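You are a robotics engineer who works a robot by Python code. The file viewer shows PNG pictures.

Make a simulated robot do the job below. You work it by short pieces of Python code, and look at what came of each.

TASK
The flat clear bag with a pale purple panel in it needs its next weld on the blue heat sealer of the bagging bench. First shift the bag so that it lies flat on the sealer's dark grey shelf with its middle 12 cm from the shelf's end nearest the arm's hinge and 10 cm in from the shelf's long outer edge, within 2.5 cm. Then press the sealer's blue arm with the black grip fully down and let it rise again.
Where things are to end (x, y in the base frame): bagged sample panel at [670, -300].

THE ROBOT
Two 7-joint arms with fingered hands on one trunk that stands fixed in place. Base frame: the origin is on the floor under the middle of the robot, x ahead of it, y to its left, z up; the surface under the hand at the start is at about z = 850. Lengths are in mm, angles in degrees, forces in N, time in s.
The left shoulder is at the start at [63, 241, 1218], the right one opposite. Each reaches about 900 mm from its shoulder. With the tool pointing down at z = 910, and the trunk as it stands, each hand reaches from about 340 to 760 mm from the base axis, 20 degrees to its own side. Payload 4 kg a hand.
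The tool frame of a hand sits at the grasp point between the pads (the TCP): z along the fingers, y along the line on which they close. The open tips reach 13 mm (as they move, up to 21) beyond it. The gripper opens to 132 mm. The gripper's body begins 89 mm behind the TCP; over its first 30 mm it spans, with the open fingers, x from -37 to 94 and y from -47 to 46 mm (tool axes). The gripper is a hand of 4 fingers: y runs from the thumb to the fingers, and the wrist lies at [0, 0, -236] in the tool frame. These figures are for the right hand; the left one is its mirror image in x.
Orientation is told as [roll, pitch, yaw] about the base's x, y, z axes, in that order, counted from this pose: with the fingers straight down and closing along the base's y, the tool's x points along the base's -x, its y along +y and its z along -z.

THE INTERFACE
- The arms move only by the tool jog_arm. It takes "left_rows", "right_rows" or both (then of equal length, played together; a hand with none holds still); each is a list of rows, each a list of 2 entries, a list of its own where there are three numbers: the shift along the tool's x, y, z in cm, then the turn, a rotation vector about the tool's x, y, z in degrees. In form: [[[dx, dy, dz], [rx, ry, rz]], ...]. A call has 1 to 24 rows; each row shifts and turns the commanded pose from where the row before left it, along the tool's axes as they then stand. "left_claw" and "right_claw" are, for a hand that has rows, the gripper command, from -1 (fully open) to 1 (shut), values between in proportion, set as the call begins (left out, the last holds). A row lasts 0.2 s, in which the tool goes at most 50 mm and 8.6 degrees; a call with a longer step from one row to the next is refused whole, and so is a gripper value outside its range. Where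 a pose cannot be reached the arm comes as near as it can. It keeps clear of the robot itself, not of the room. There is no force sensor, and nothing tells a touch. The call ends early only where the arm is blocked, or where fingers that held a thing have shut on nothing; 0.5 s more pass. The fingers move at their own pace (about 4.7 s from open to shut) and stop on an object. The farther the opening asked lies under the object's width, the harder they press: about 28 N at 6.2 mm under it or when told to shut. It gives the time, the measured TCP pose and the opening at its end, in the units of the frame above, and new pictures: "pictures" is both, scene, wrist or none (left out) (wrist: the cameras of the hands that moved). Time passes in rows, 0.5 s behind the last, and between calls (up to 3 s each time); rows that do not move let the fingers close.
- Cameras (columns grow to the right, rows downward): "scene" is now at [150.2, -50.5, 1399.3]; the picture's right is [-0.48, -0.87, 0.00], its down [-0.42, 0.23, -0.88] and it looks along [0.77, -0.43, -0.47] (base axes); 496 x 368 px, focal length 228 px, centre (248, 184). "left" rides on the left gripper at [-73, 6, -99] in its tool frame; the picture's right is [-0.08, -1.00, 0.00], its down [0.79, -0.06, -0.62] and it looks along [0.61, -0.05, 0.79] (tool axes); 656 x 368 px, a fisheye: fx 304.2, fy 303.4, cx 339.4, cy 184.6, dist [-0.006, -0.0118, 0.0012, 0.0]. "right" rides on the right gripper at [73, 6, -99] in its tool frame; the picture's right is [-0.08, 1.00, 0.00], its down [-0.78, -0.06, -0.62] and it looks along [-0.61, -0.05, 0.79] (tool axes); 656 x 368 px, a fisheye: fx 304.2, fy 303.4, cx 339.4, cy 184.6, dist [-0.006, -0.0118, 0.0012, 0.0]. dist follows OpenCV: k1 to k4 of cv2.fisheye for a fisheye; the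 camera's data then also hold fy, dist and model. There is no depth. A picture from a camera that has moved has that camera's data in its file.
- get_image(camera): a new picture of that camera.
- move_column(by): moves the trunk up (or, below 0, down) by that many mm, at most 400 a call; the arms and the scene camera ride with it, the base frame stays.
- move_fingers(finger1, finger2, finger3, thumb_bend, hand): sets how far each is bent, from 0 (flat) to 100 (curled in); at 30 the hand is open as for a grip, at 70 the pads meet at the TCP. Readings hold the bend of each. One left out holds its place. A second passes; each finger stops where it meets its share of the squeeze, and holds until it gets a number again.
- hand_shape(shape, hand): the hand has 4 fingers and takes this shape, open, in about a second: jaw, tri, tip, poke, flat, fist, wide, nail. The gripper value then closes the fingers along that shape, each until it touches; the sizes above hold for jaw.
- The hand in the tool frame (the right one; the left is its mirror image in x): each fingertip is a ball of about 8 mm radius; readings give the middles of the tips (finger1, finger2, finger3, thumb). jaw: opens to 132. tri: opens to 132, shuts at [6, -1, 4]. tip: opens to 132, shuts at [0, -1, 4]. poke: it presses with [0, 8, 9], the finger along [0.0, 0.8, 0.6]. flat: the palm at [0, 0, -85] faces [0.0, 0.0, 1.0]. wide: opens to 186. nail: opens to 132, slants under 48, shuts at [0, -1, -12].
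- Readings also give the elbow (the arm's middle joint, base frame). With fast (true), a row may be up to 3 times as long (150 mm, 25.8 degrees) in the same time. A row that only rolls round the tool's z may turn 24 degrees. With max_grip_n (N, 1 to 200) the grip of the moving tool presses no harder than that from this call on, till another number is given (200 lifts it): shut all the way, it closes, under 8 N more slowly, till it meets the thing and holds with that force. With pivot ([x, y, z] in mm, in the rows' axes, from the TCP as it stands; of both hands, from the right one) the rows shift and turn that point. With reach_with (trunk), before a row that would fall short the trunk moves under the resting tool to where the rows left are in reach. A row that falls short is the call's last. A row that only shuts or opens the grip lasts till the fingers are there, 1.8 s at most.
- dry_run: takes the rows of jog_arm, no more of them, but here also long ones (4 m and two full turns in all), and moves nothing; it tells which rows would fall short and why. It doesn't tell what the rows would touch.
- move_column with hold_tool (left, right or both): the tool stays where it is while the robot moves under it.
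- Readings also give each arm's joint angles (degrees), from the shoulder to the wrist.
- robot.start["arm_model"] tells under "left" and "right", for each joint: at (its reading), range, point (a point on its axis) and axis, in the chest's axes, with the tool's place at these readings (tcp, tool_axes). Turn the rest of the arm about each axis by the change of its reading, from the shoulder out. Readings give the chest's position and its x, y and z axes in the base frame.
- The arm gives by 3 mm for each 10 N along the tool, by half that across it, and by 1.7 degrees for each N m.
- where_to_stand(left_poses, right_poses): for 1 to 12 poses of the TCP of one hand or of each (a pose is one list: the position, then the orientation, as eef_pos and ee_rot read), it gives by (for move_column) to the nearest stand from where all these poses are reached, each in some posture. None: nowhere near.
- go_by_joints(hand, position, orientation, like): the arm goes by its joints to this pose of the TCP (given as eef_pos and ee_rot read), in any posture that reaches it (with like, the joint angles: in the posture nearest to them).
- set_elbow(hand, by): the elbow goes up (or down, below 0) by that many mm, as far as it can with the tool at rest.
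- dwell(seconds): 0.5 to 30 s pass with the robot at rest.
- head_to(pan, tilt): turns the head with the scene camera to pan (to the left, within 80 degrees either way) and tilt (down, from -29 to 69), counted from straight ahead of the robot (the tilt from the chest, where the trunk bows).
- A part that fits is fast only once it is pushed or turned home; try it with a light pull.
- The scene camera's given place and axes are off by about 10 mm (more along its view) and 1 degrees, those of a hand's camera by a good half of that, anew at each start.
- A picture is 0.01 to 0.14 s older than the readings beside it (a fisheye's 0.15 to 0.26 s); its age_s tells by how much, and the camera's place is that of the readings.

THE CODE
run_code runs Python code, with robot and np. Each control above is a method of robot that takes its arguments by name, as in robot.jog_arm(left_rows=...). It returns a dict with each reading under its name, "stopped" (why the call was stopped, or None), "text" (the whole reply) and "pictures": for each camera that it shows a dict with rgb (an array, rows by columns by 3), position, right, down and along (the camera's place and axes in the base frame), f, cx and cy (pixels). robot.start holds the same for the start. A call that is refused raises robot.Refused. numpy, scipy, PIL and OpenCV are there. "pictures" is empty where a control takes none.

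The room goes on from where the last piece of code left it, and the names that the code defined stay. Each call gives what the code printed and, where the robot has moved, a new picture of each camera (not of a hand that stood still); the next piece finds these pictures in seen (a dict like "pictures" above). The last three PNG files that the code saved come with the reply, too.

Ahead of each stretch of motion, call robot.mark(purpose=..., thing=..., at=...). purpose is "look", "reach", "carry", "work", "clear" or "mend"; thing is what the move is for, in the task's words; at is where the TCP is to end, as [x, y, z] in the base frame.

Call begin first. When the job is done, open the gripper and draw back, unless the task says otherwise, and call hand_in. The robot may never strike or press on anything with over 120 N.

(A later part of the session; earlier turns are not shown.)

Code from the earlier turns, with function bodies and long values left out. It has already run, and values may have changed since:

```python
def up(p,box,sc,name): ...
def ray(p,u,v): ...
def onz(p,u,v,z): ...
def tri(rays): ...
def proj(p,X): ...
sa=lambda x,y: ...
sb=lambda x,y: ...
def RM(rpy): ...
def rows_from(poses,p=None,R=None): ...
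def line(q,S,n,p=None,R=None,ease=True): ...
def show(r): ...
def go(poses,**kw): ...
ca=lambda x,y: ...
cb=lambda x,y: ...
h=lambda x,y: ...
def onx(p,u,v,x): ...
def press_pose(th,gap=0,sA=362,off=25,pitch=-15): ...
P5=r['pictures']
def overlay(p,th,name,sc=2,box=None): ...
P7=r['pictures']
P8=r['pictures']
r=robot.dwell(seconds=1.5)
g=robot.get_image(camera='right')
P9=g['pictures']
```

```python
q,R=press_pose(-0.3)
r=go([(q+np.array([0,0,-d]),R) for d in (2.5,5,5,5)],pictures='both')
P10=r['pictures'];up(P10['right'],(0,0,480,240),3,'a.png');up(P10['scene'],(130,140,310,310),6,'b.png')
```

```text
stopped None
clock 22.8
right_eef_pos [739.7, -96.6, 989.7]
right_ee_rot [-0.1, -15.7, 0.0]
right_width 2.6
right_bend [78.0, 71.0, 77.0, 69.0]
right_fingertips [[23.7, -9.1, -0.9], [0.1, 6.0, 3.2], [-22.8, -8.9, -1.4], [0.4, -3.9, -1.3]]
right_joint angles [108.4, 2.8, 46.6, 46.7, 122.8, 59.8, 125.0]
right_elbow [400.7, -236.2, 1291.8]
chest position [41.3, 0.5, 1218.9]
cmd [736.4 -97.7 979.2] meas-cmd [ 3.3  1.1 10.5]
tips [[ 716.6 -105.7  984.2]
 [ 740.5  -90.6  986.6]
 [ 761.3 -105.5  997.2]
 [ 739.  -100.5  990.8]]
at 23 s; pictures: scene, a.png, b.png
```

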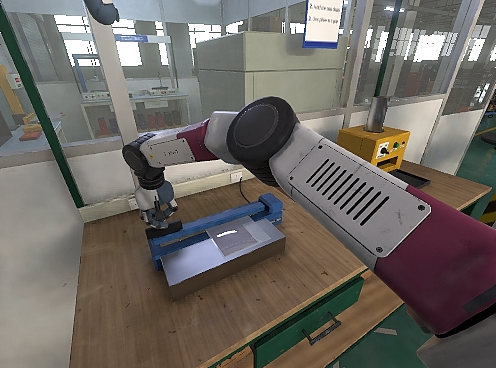

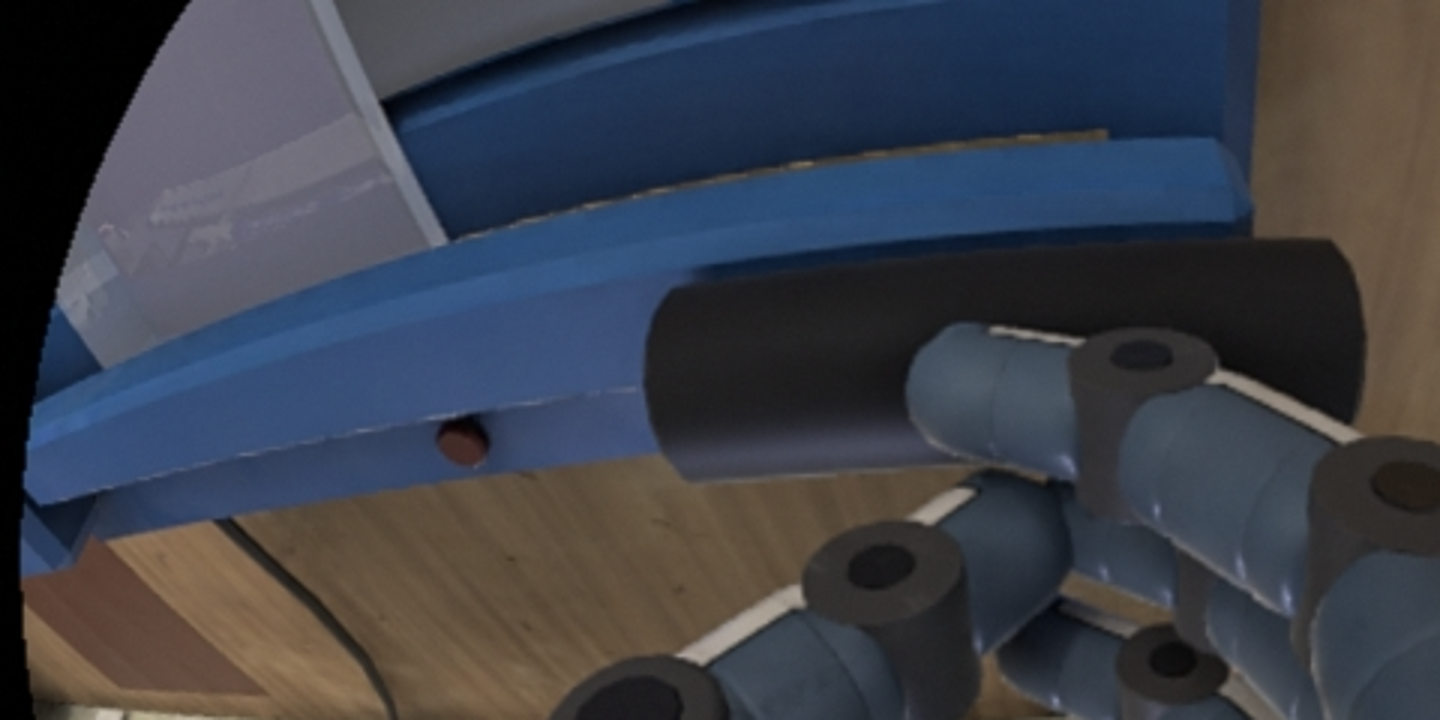

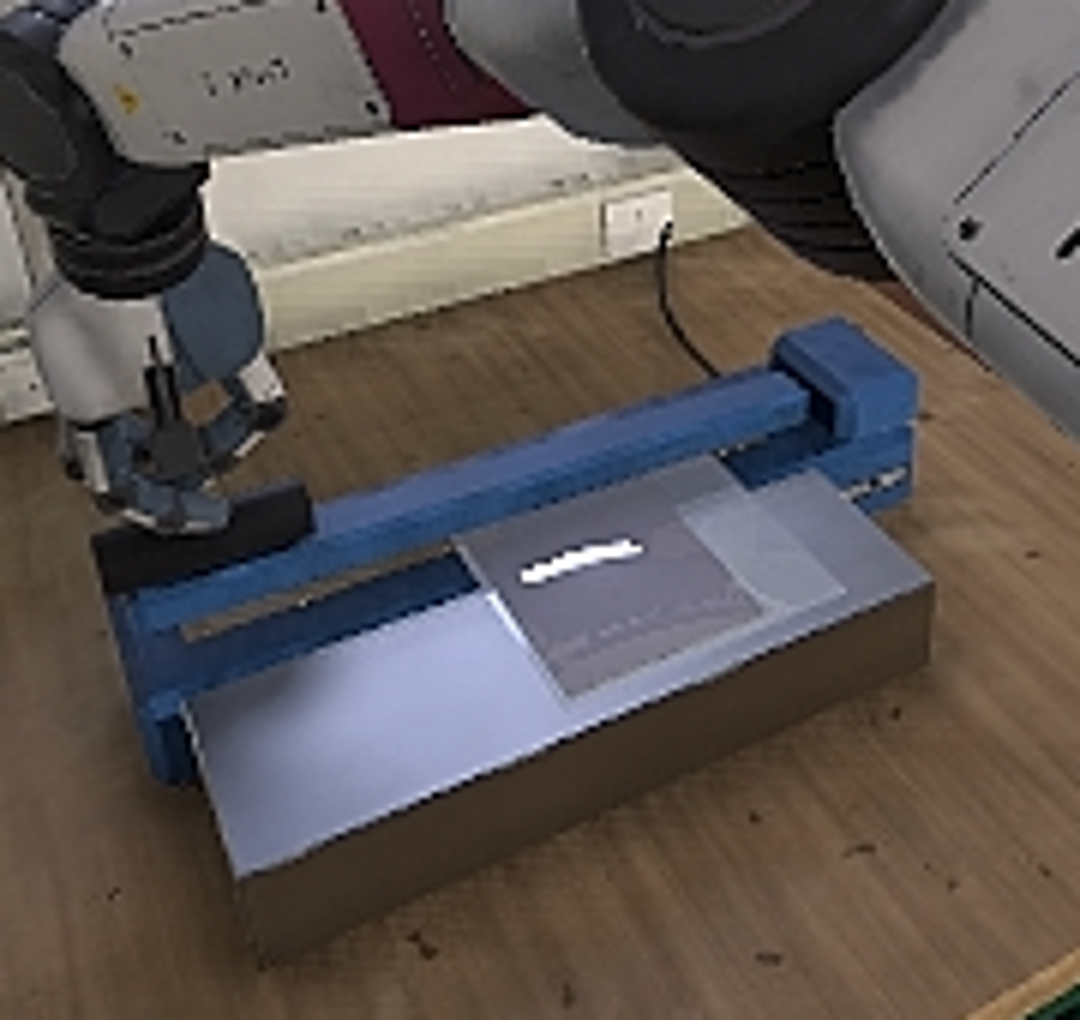

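```python
robot.mark(purpose='work',thing="sealer's blue arm with the black grip",at=press_pose(31.5,30)[0].tolist())
r=go([press_pose(t) for t in (0.5,2.5,5,8,11.5,15,18.5,22,25.5,28.5,31)]+[press_pose(31.5,g) for g in (12,30)])
robot.mark(purpose='clear',thing="sealer's blue arm with the black grip",at=[560,-300,1250])
if r['stopped'] is None:
    r=go(line((560,-300,1250),RM([15,-15,0]),9),right_claw=-1,pictures='both')
    P11=r['pictures'];up(P11['right'],(0,0,656,368),2,'a.png');up(P11['scene'],(130,140,310,310),6,'b.png')
```

```text
stopped None
clock 25.9
right_eef_pos [735.8, -192.8, 1192.4]
right_ee_rot [32.4, -12.9, -7.9]
right_width 0.2
right_bend [75.0, 69.0, 75.0, 71.0]
right_fingertips [[23.4, -3.7, 0.8], [0.6, 9.2, 5.9], [-22.4, -3.6, 0.5], [0.4, -2.1, -2.3]]
right_joint angles [116.4, 25.0, 66.0, 41.9, 140.4, 74.3, 105.9]
right_elbow [364.1, -360.3, 1331.6]
chest position [43.9, -1.2, 1219.1]
cmd [ 736.4 -194.8 1193. ] meas-cmd [-0.6  2.  -0.6]
tips [[ 713.4 -192.4 1184.6]
 [ 736.7 -181.9 1192.2]
 [ 757.6 -198.6 1195.1]
 [ 734.8 -195.7 1193.1]]
stopped None
clock 28.3
right_eef_pos [560.3, -299.4, 1248.7]
right_ee_rot [15.1, -15.0, 0.0]
right_width 131.5
right_bend [30.0, 30.0, 30.0, 30.0]
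right_fingertips [[23.1, 73.2, 5.3], [-0.4, 73.7, 4.9], [-22.7, 73.8, 4.4], [-0.4, -76.0, 2.8]]
right_joint angles [146.3, 50.5, 54.2, 87.7, 126.7, 79.6, 117.4]
right_elbow [217.9, -489.8, 1400.9]
chest position [44.0, -1.2, 1219.3]
cmd [ 560. -300. 1250.] meas-cmd [ 0.3  0.6 -1.3]
tips [[ 534.4 -227.3 1256.2]
 [ 556.9 -227.  1262.8]
 [ 578.4 -227.  1269. ]
 [ 566.5 -372.  1227.1]]
at 28 s; pictures: scene, right, a.png, b.png
```

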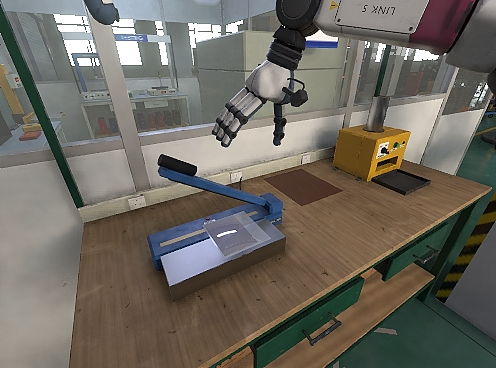

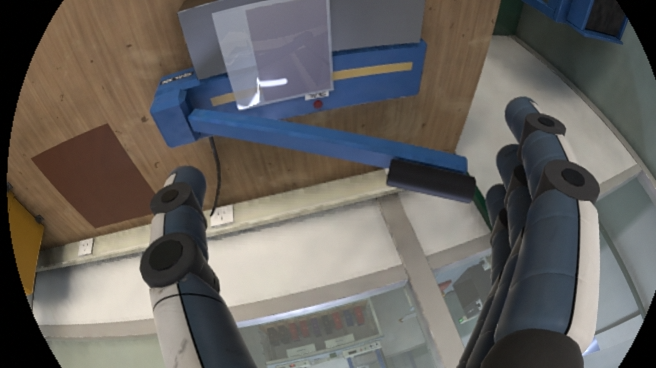

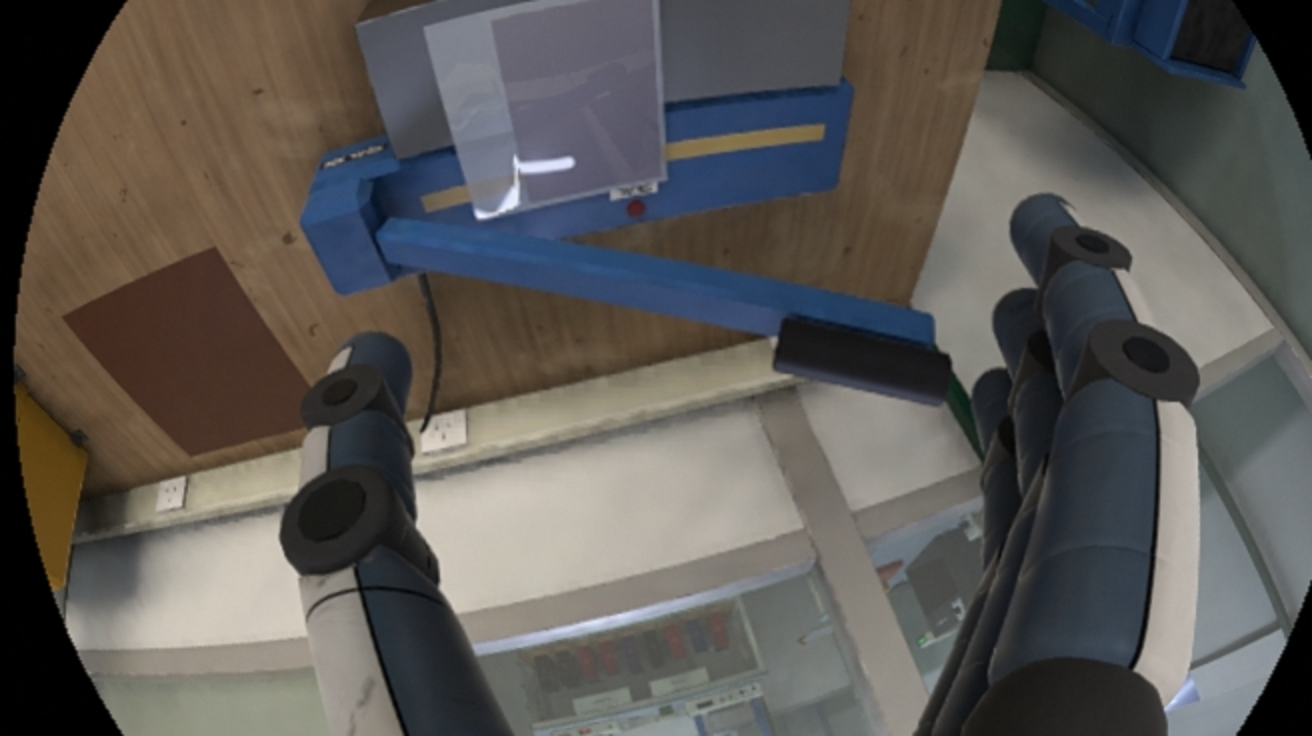

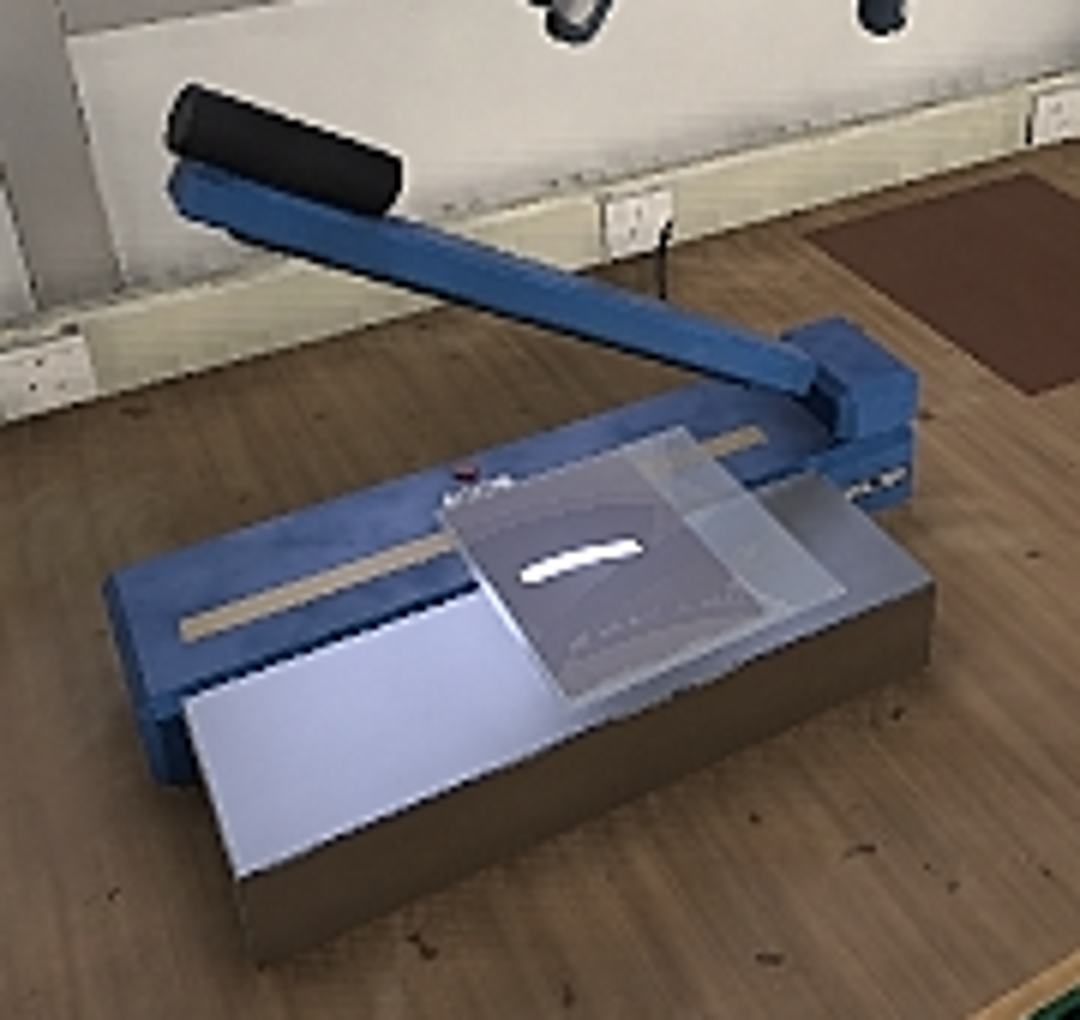

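```python
a=onz(P11['right'],*h(424,28),914.5);b=onz(P11['right'],*h(666,179),914.5);c=onz(P11['right'],*h(356,25),911)
print((a+b)/2,c,(a+b)/2-c)
C=np.array([onz(P11['scene'],*sa(*k),918) for k in [(847,590),(570,699),(437,507),(684,425)]]);print(C.mean(0),onz(P11['scene'],*sa(934,579),915))
```

```text
[ 671.3 -299.7  914.5] [ 572.9 -425.   911. ] [ 98.4 125.4   3.5]
[ 675.2 -294.1  918. ] [ 578.2 -421.1  915. ]
at 28 s; pictures: none, as the robot has not moved
```

Request:
hand_in()

```text
Handed in.
```

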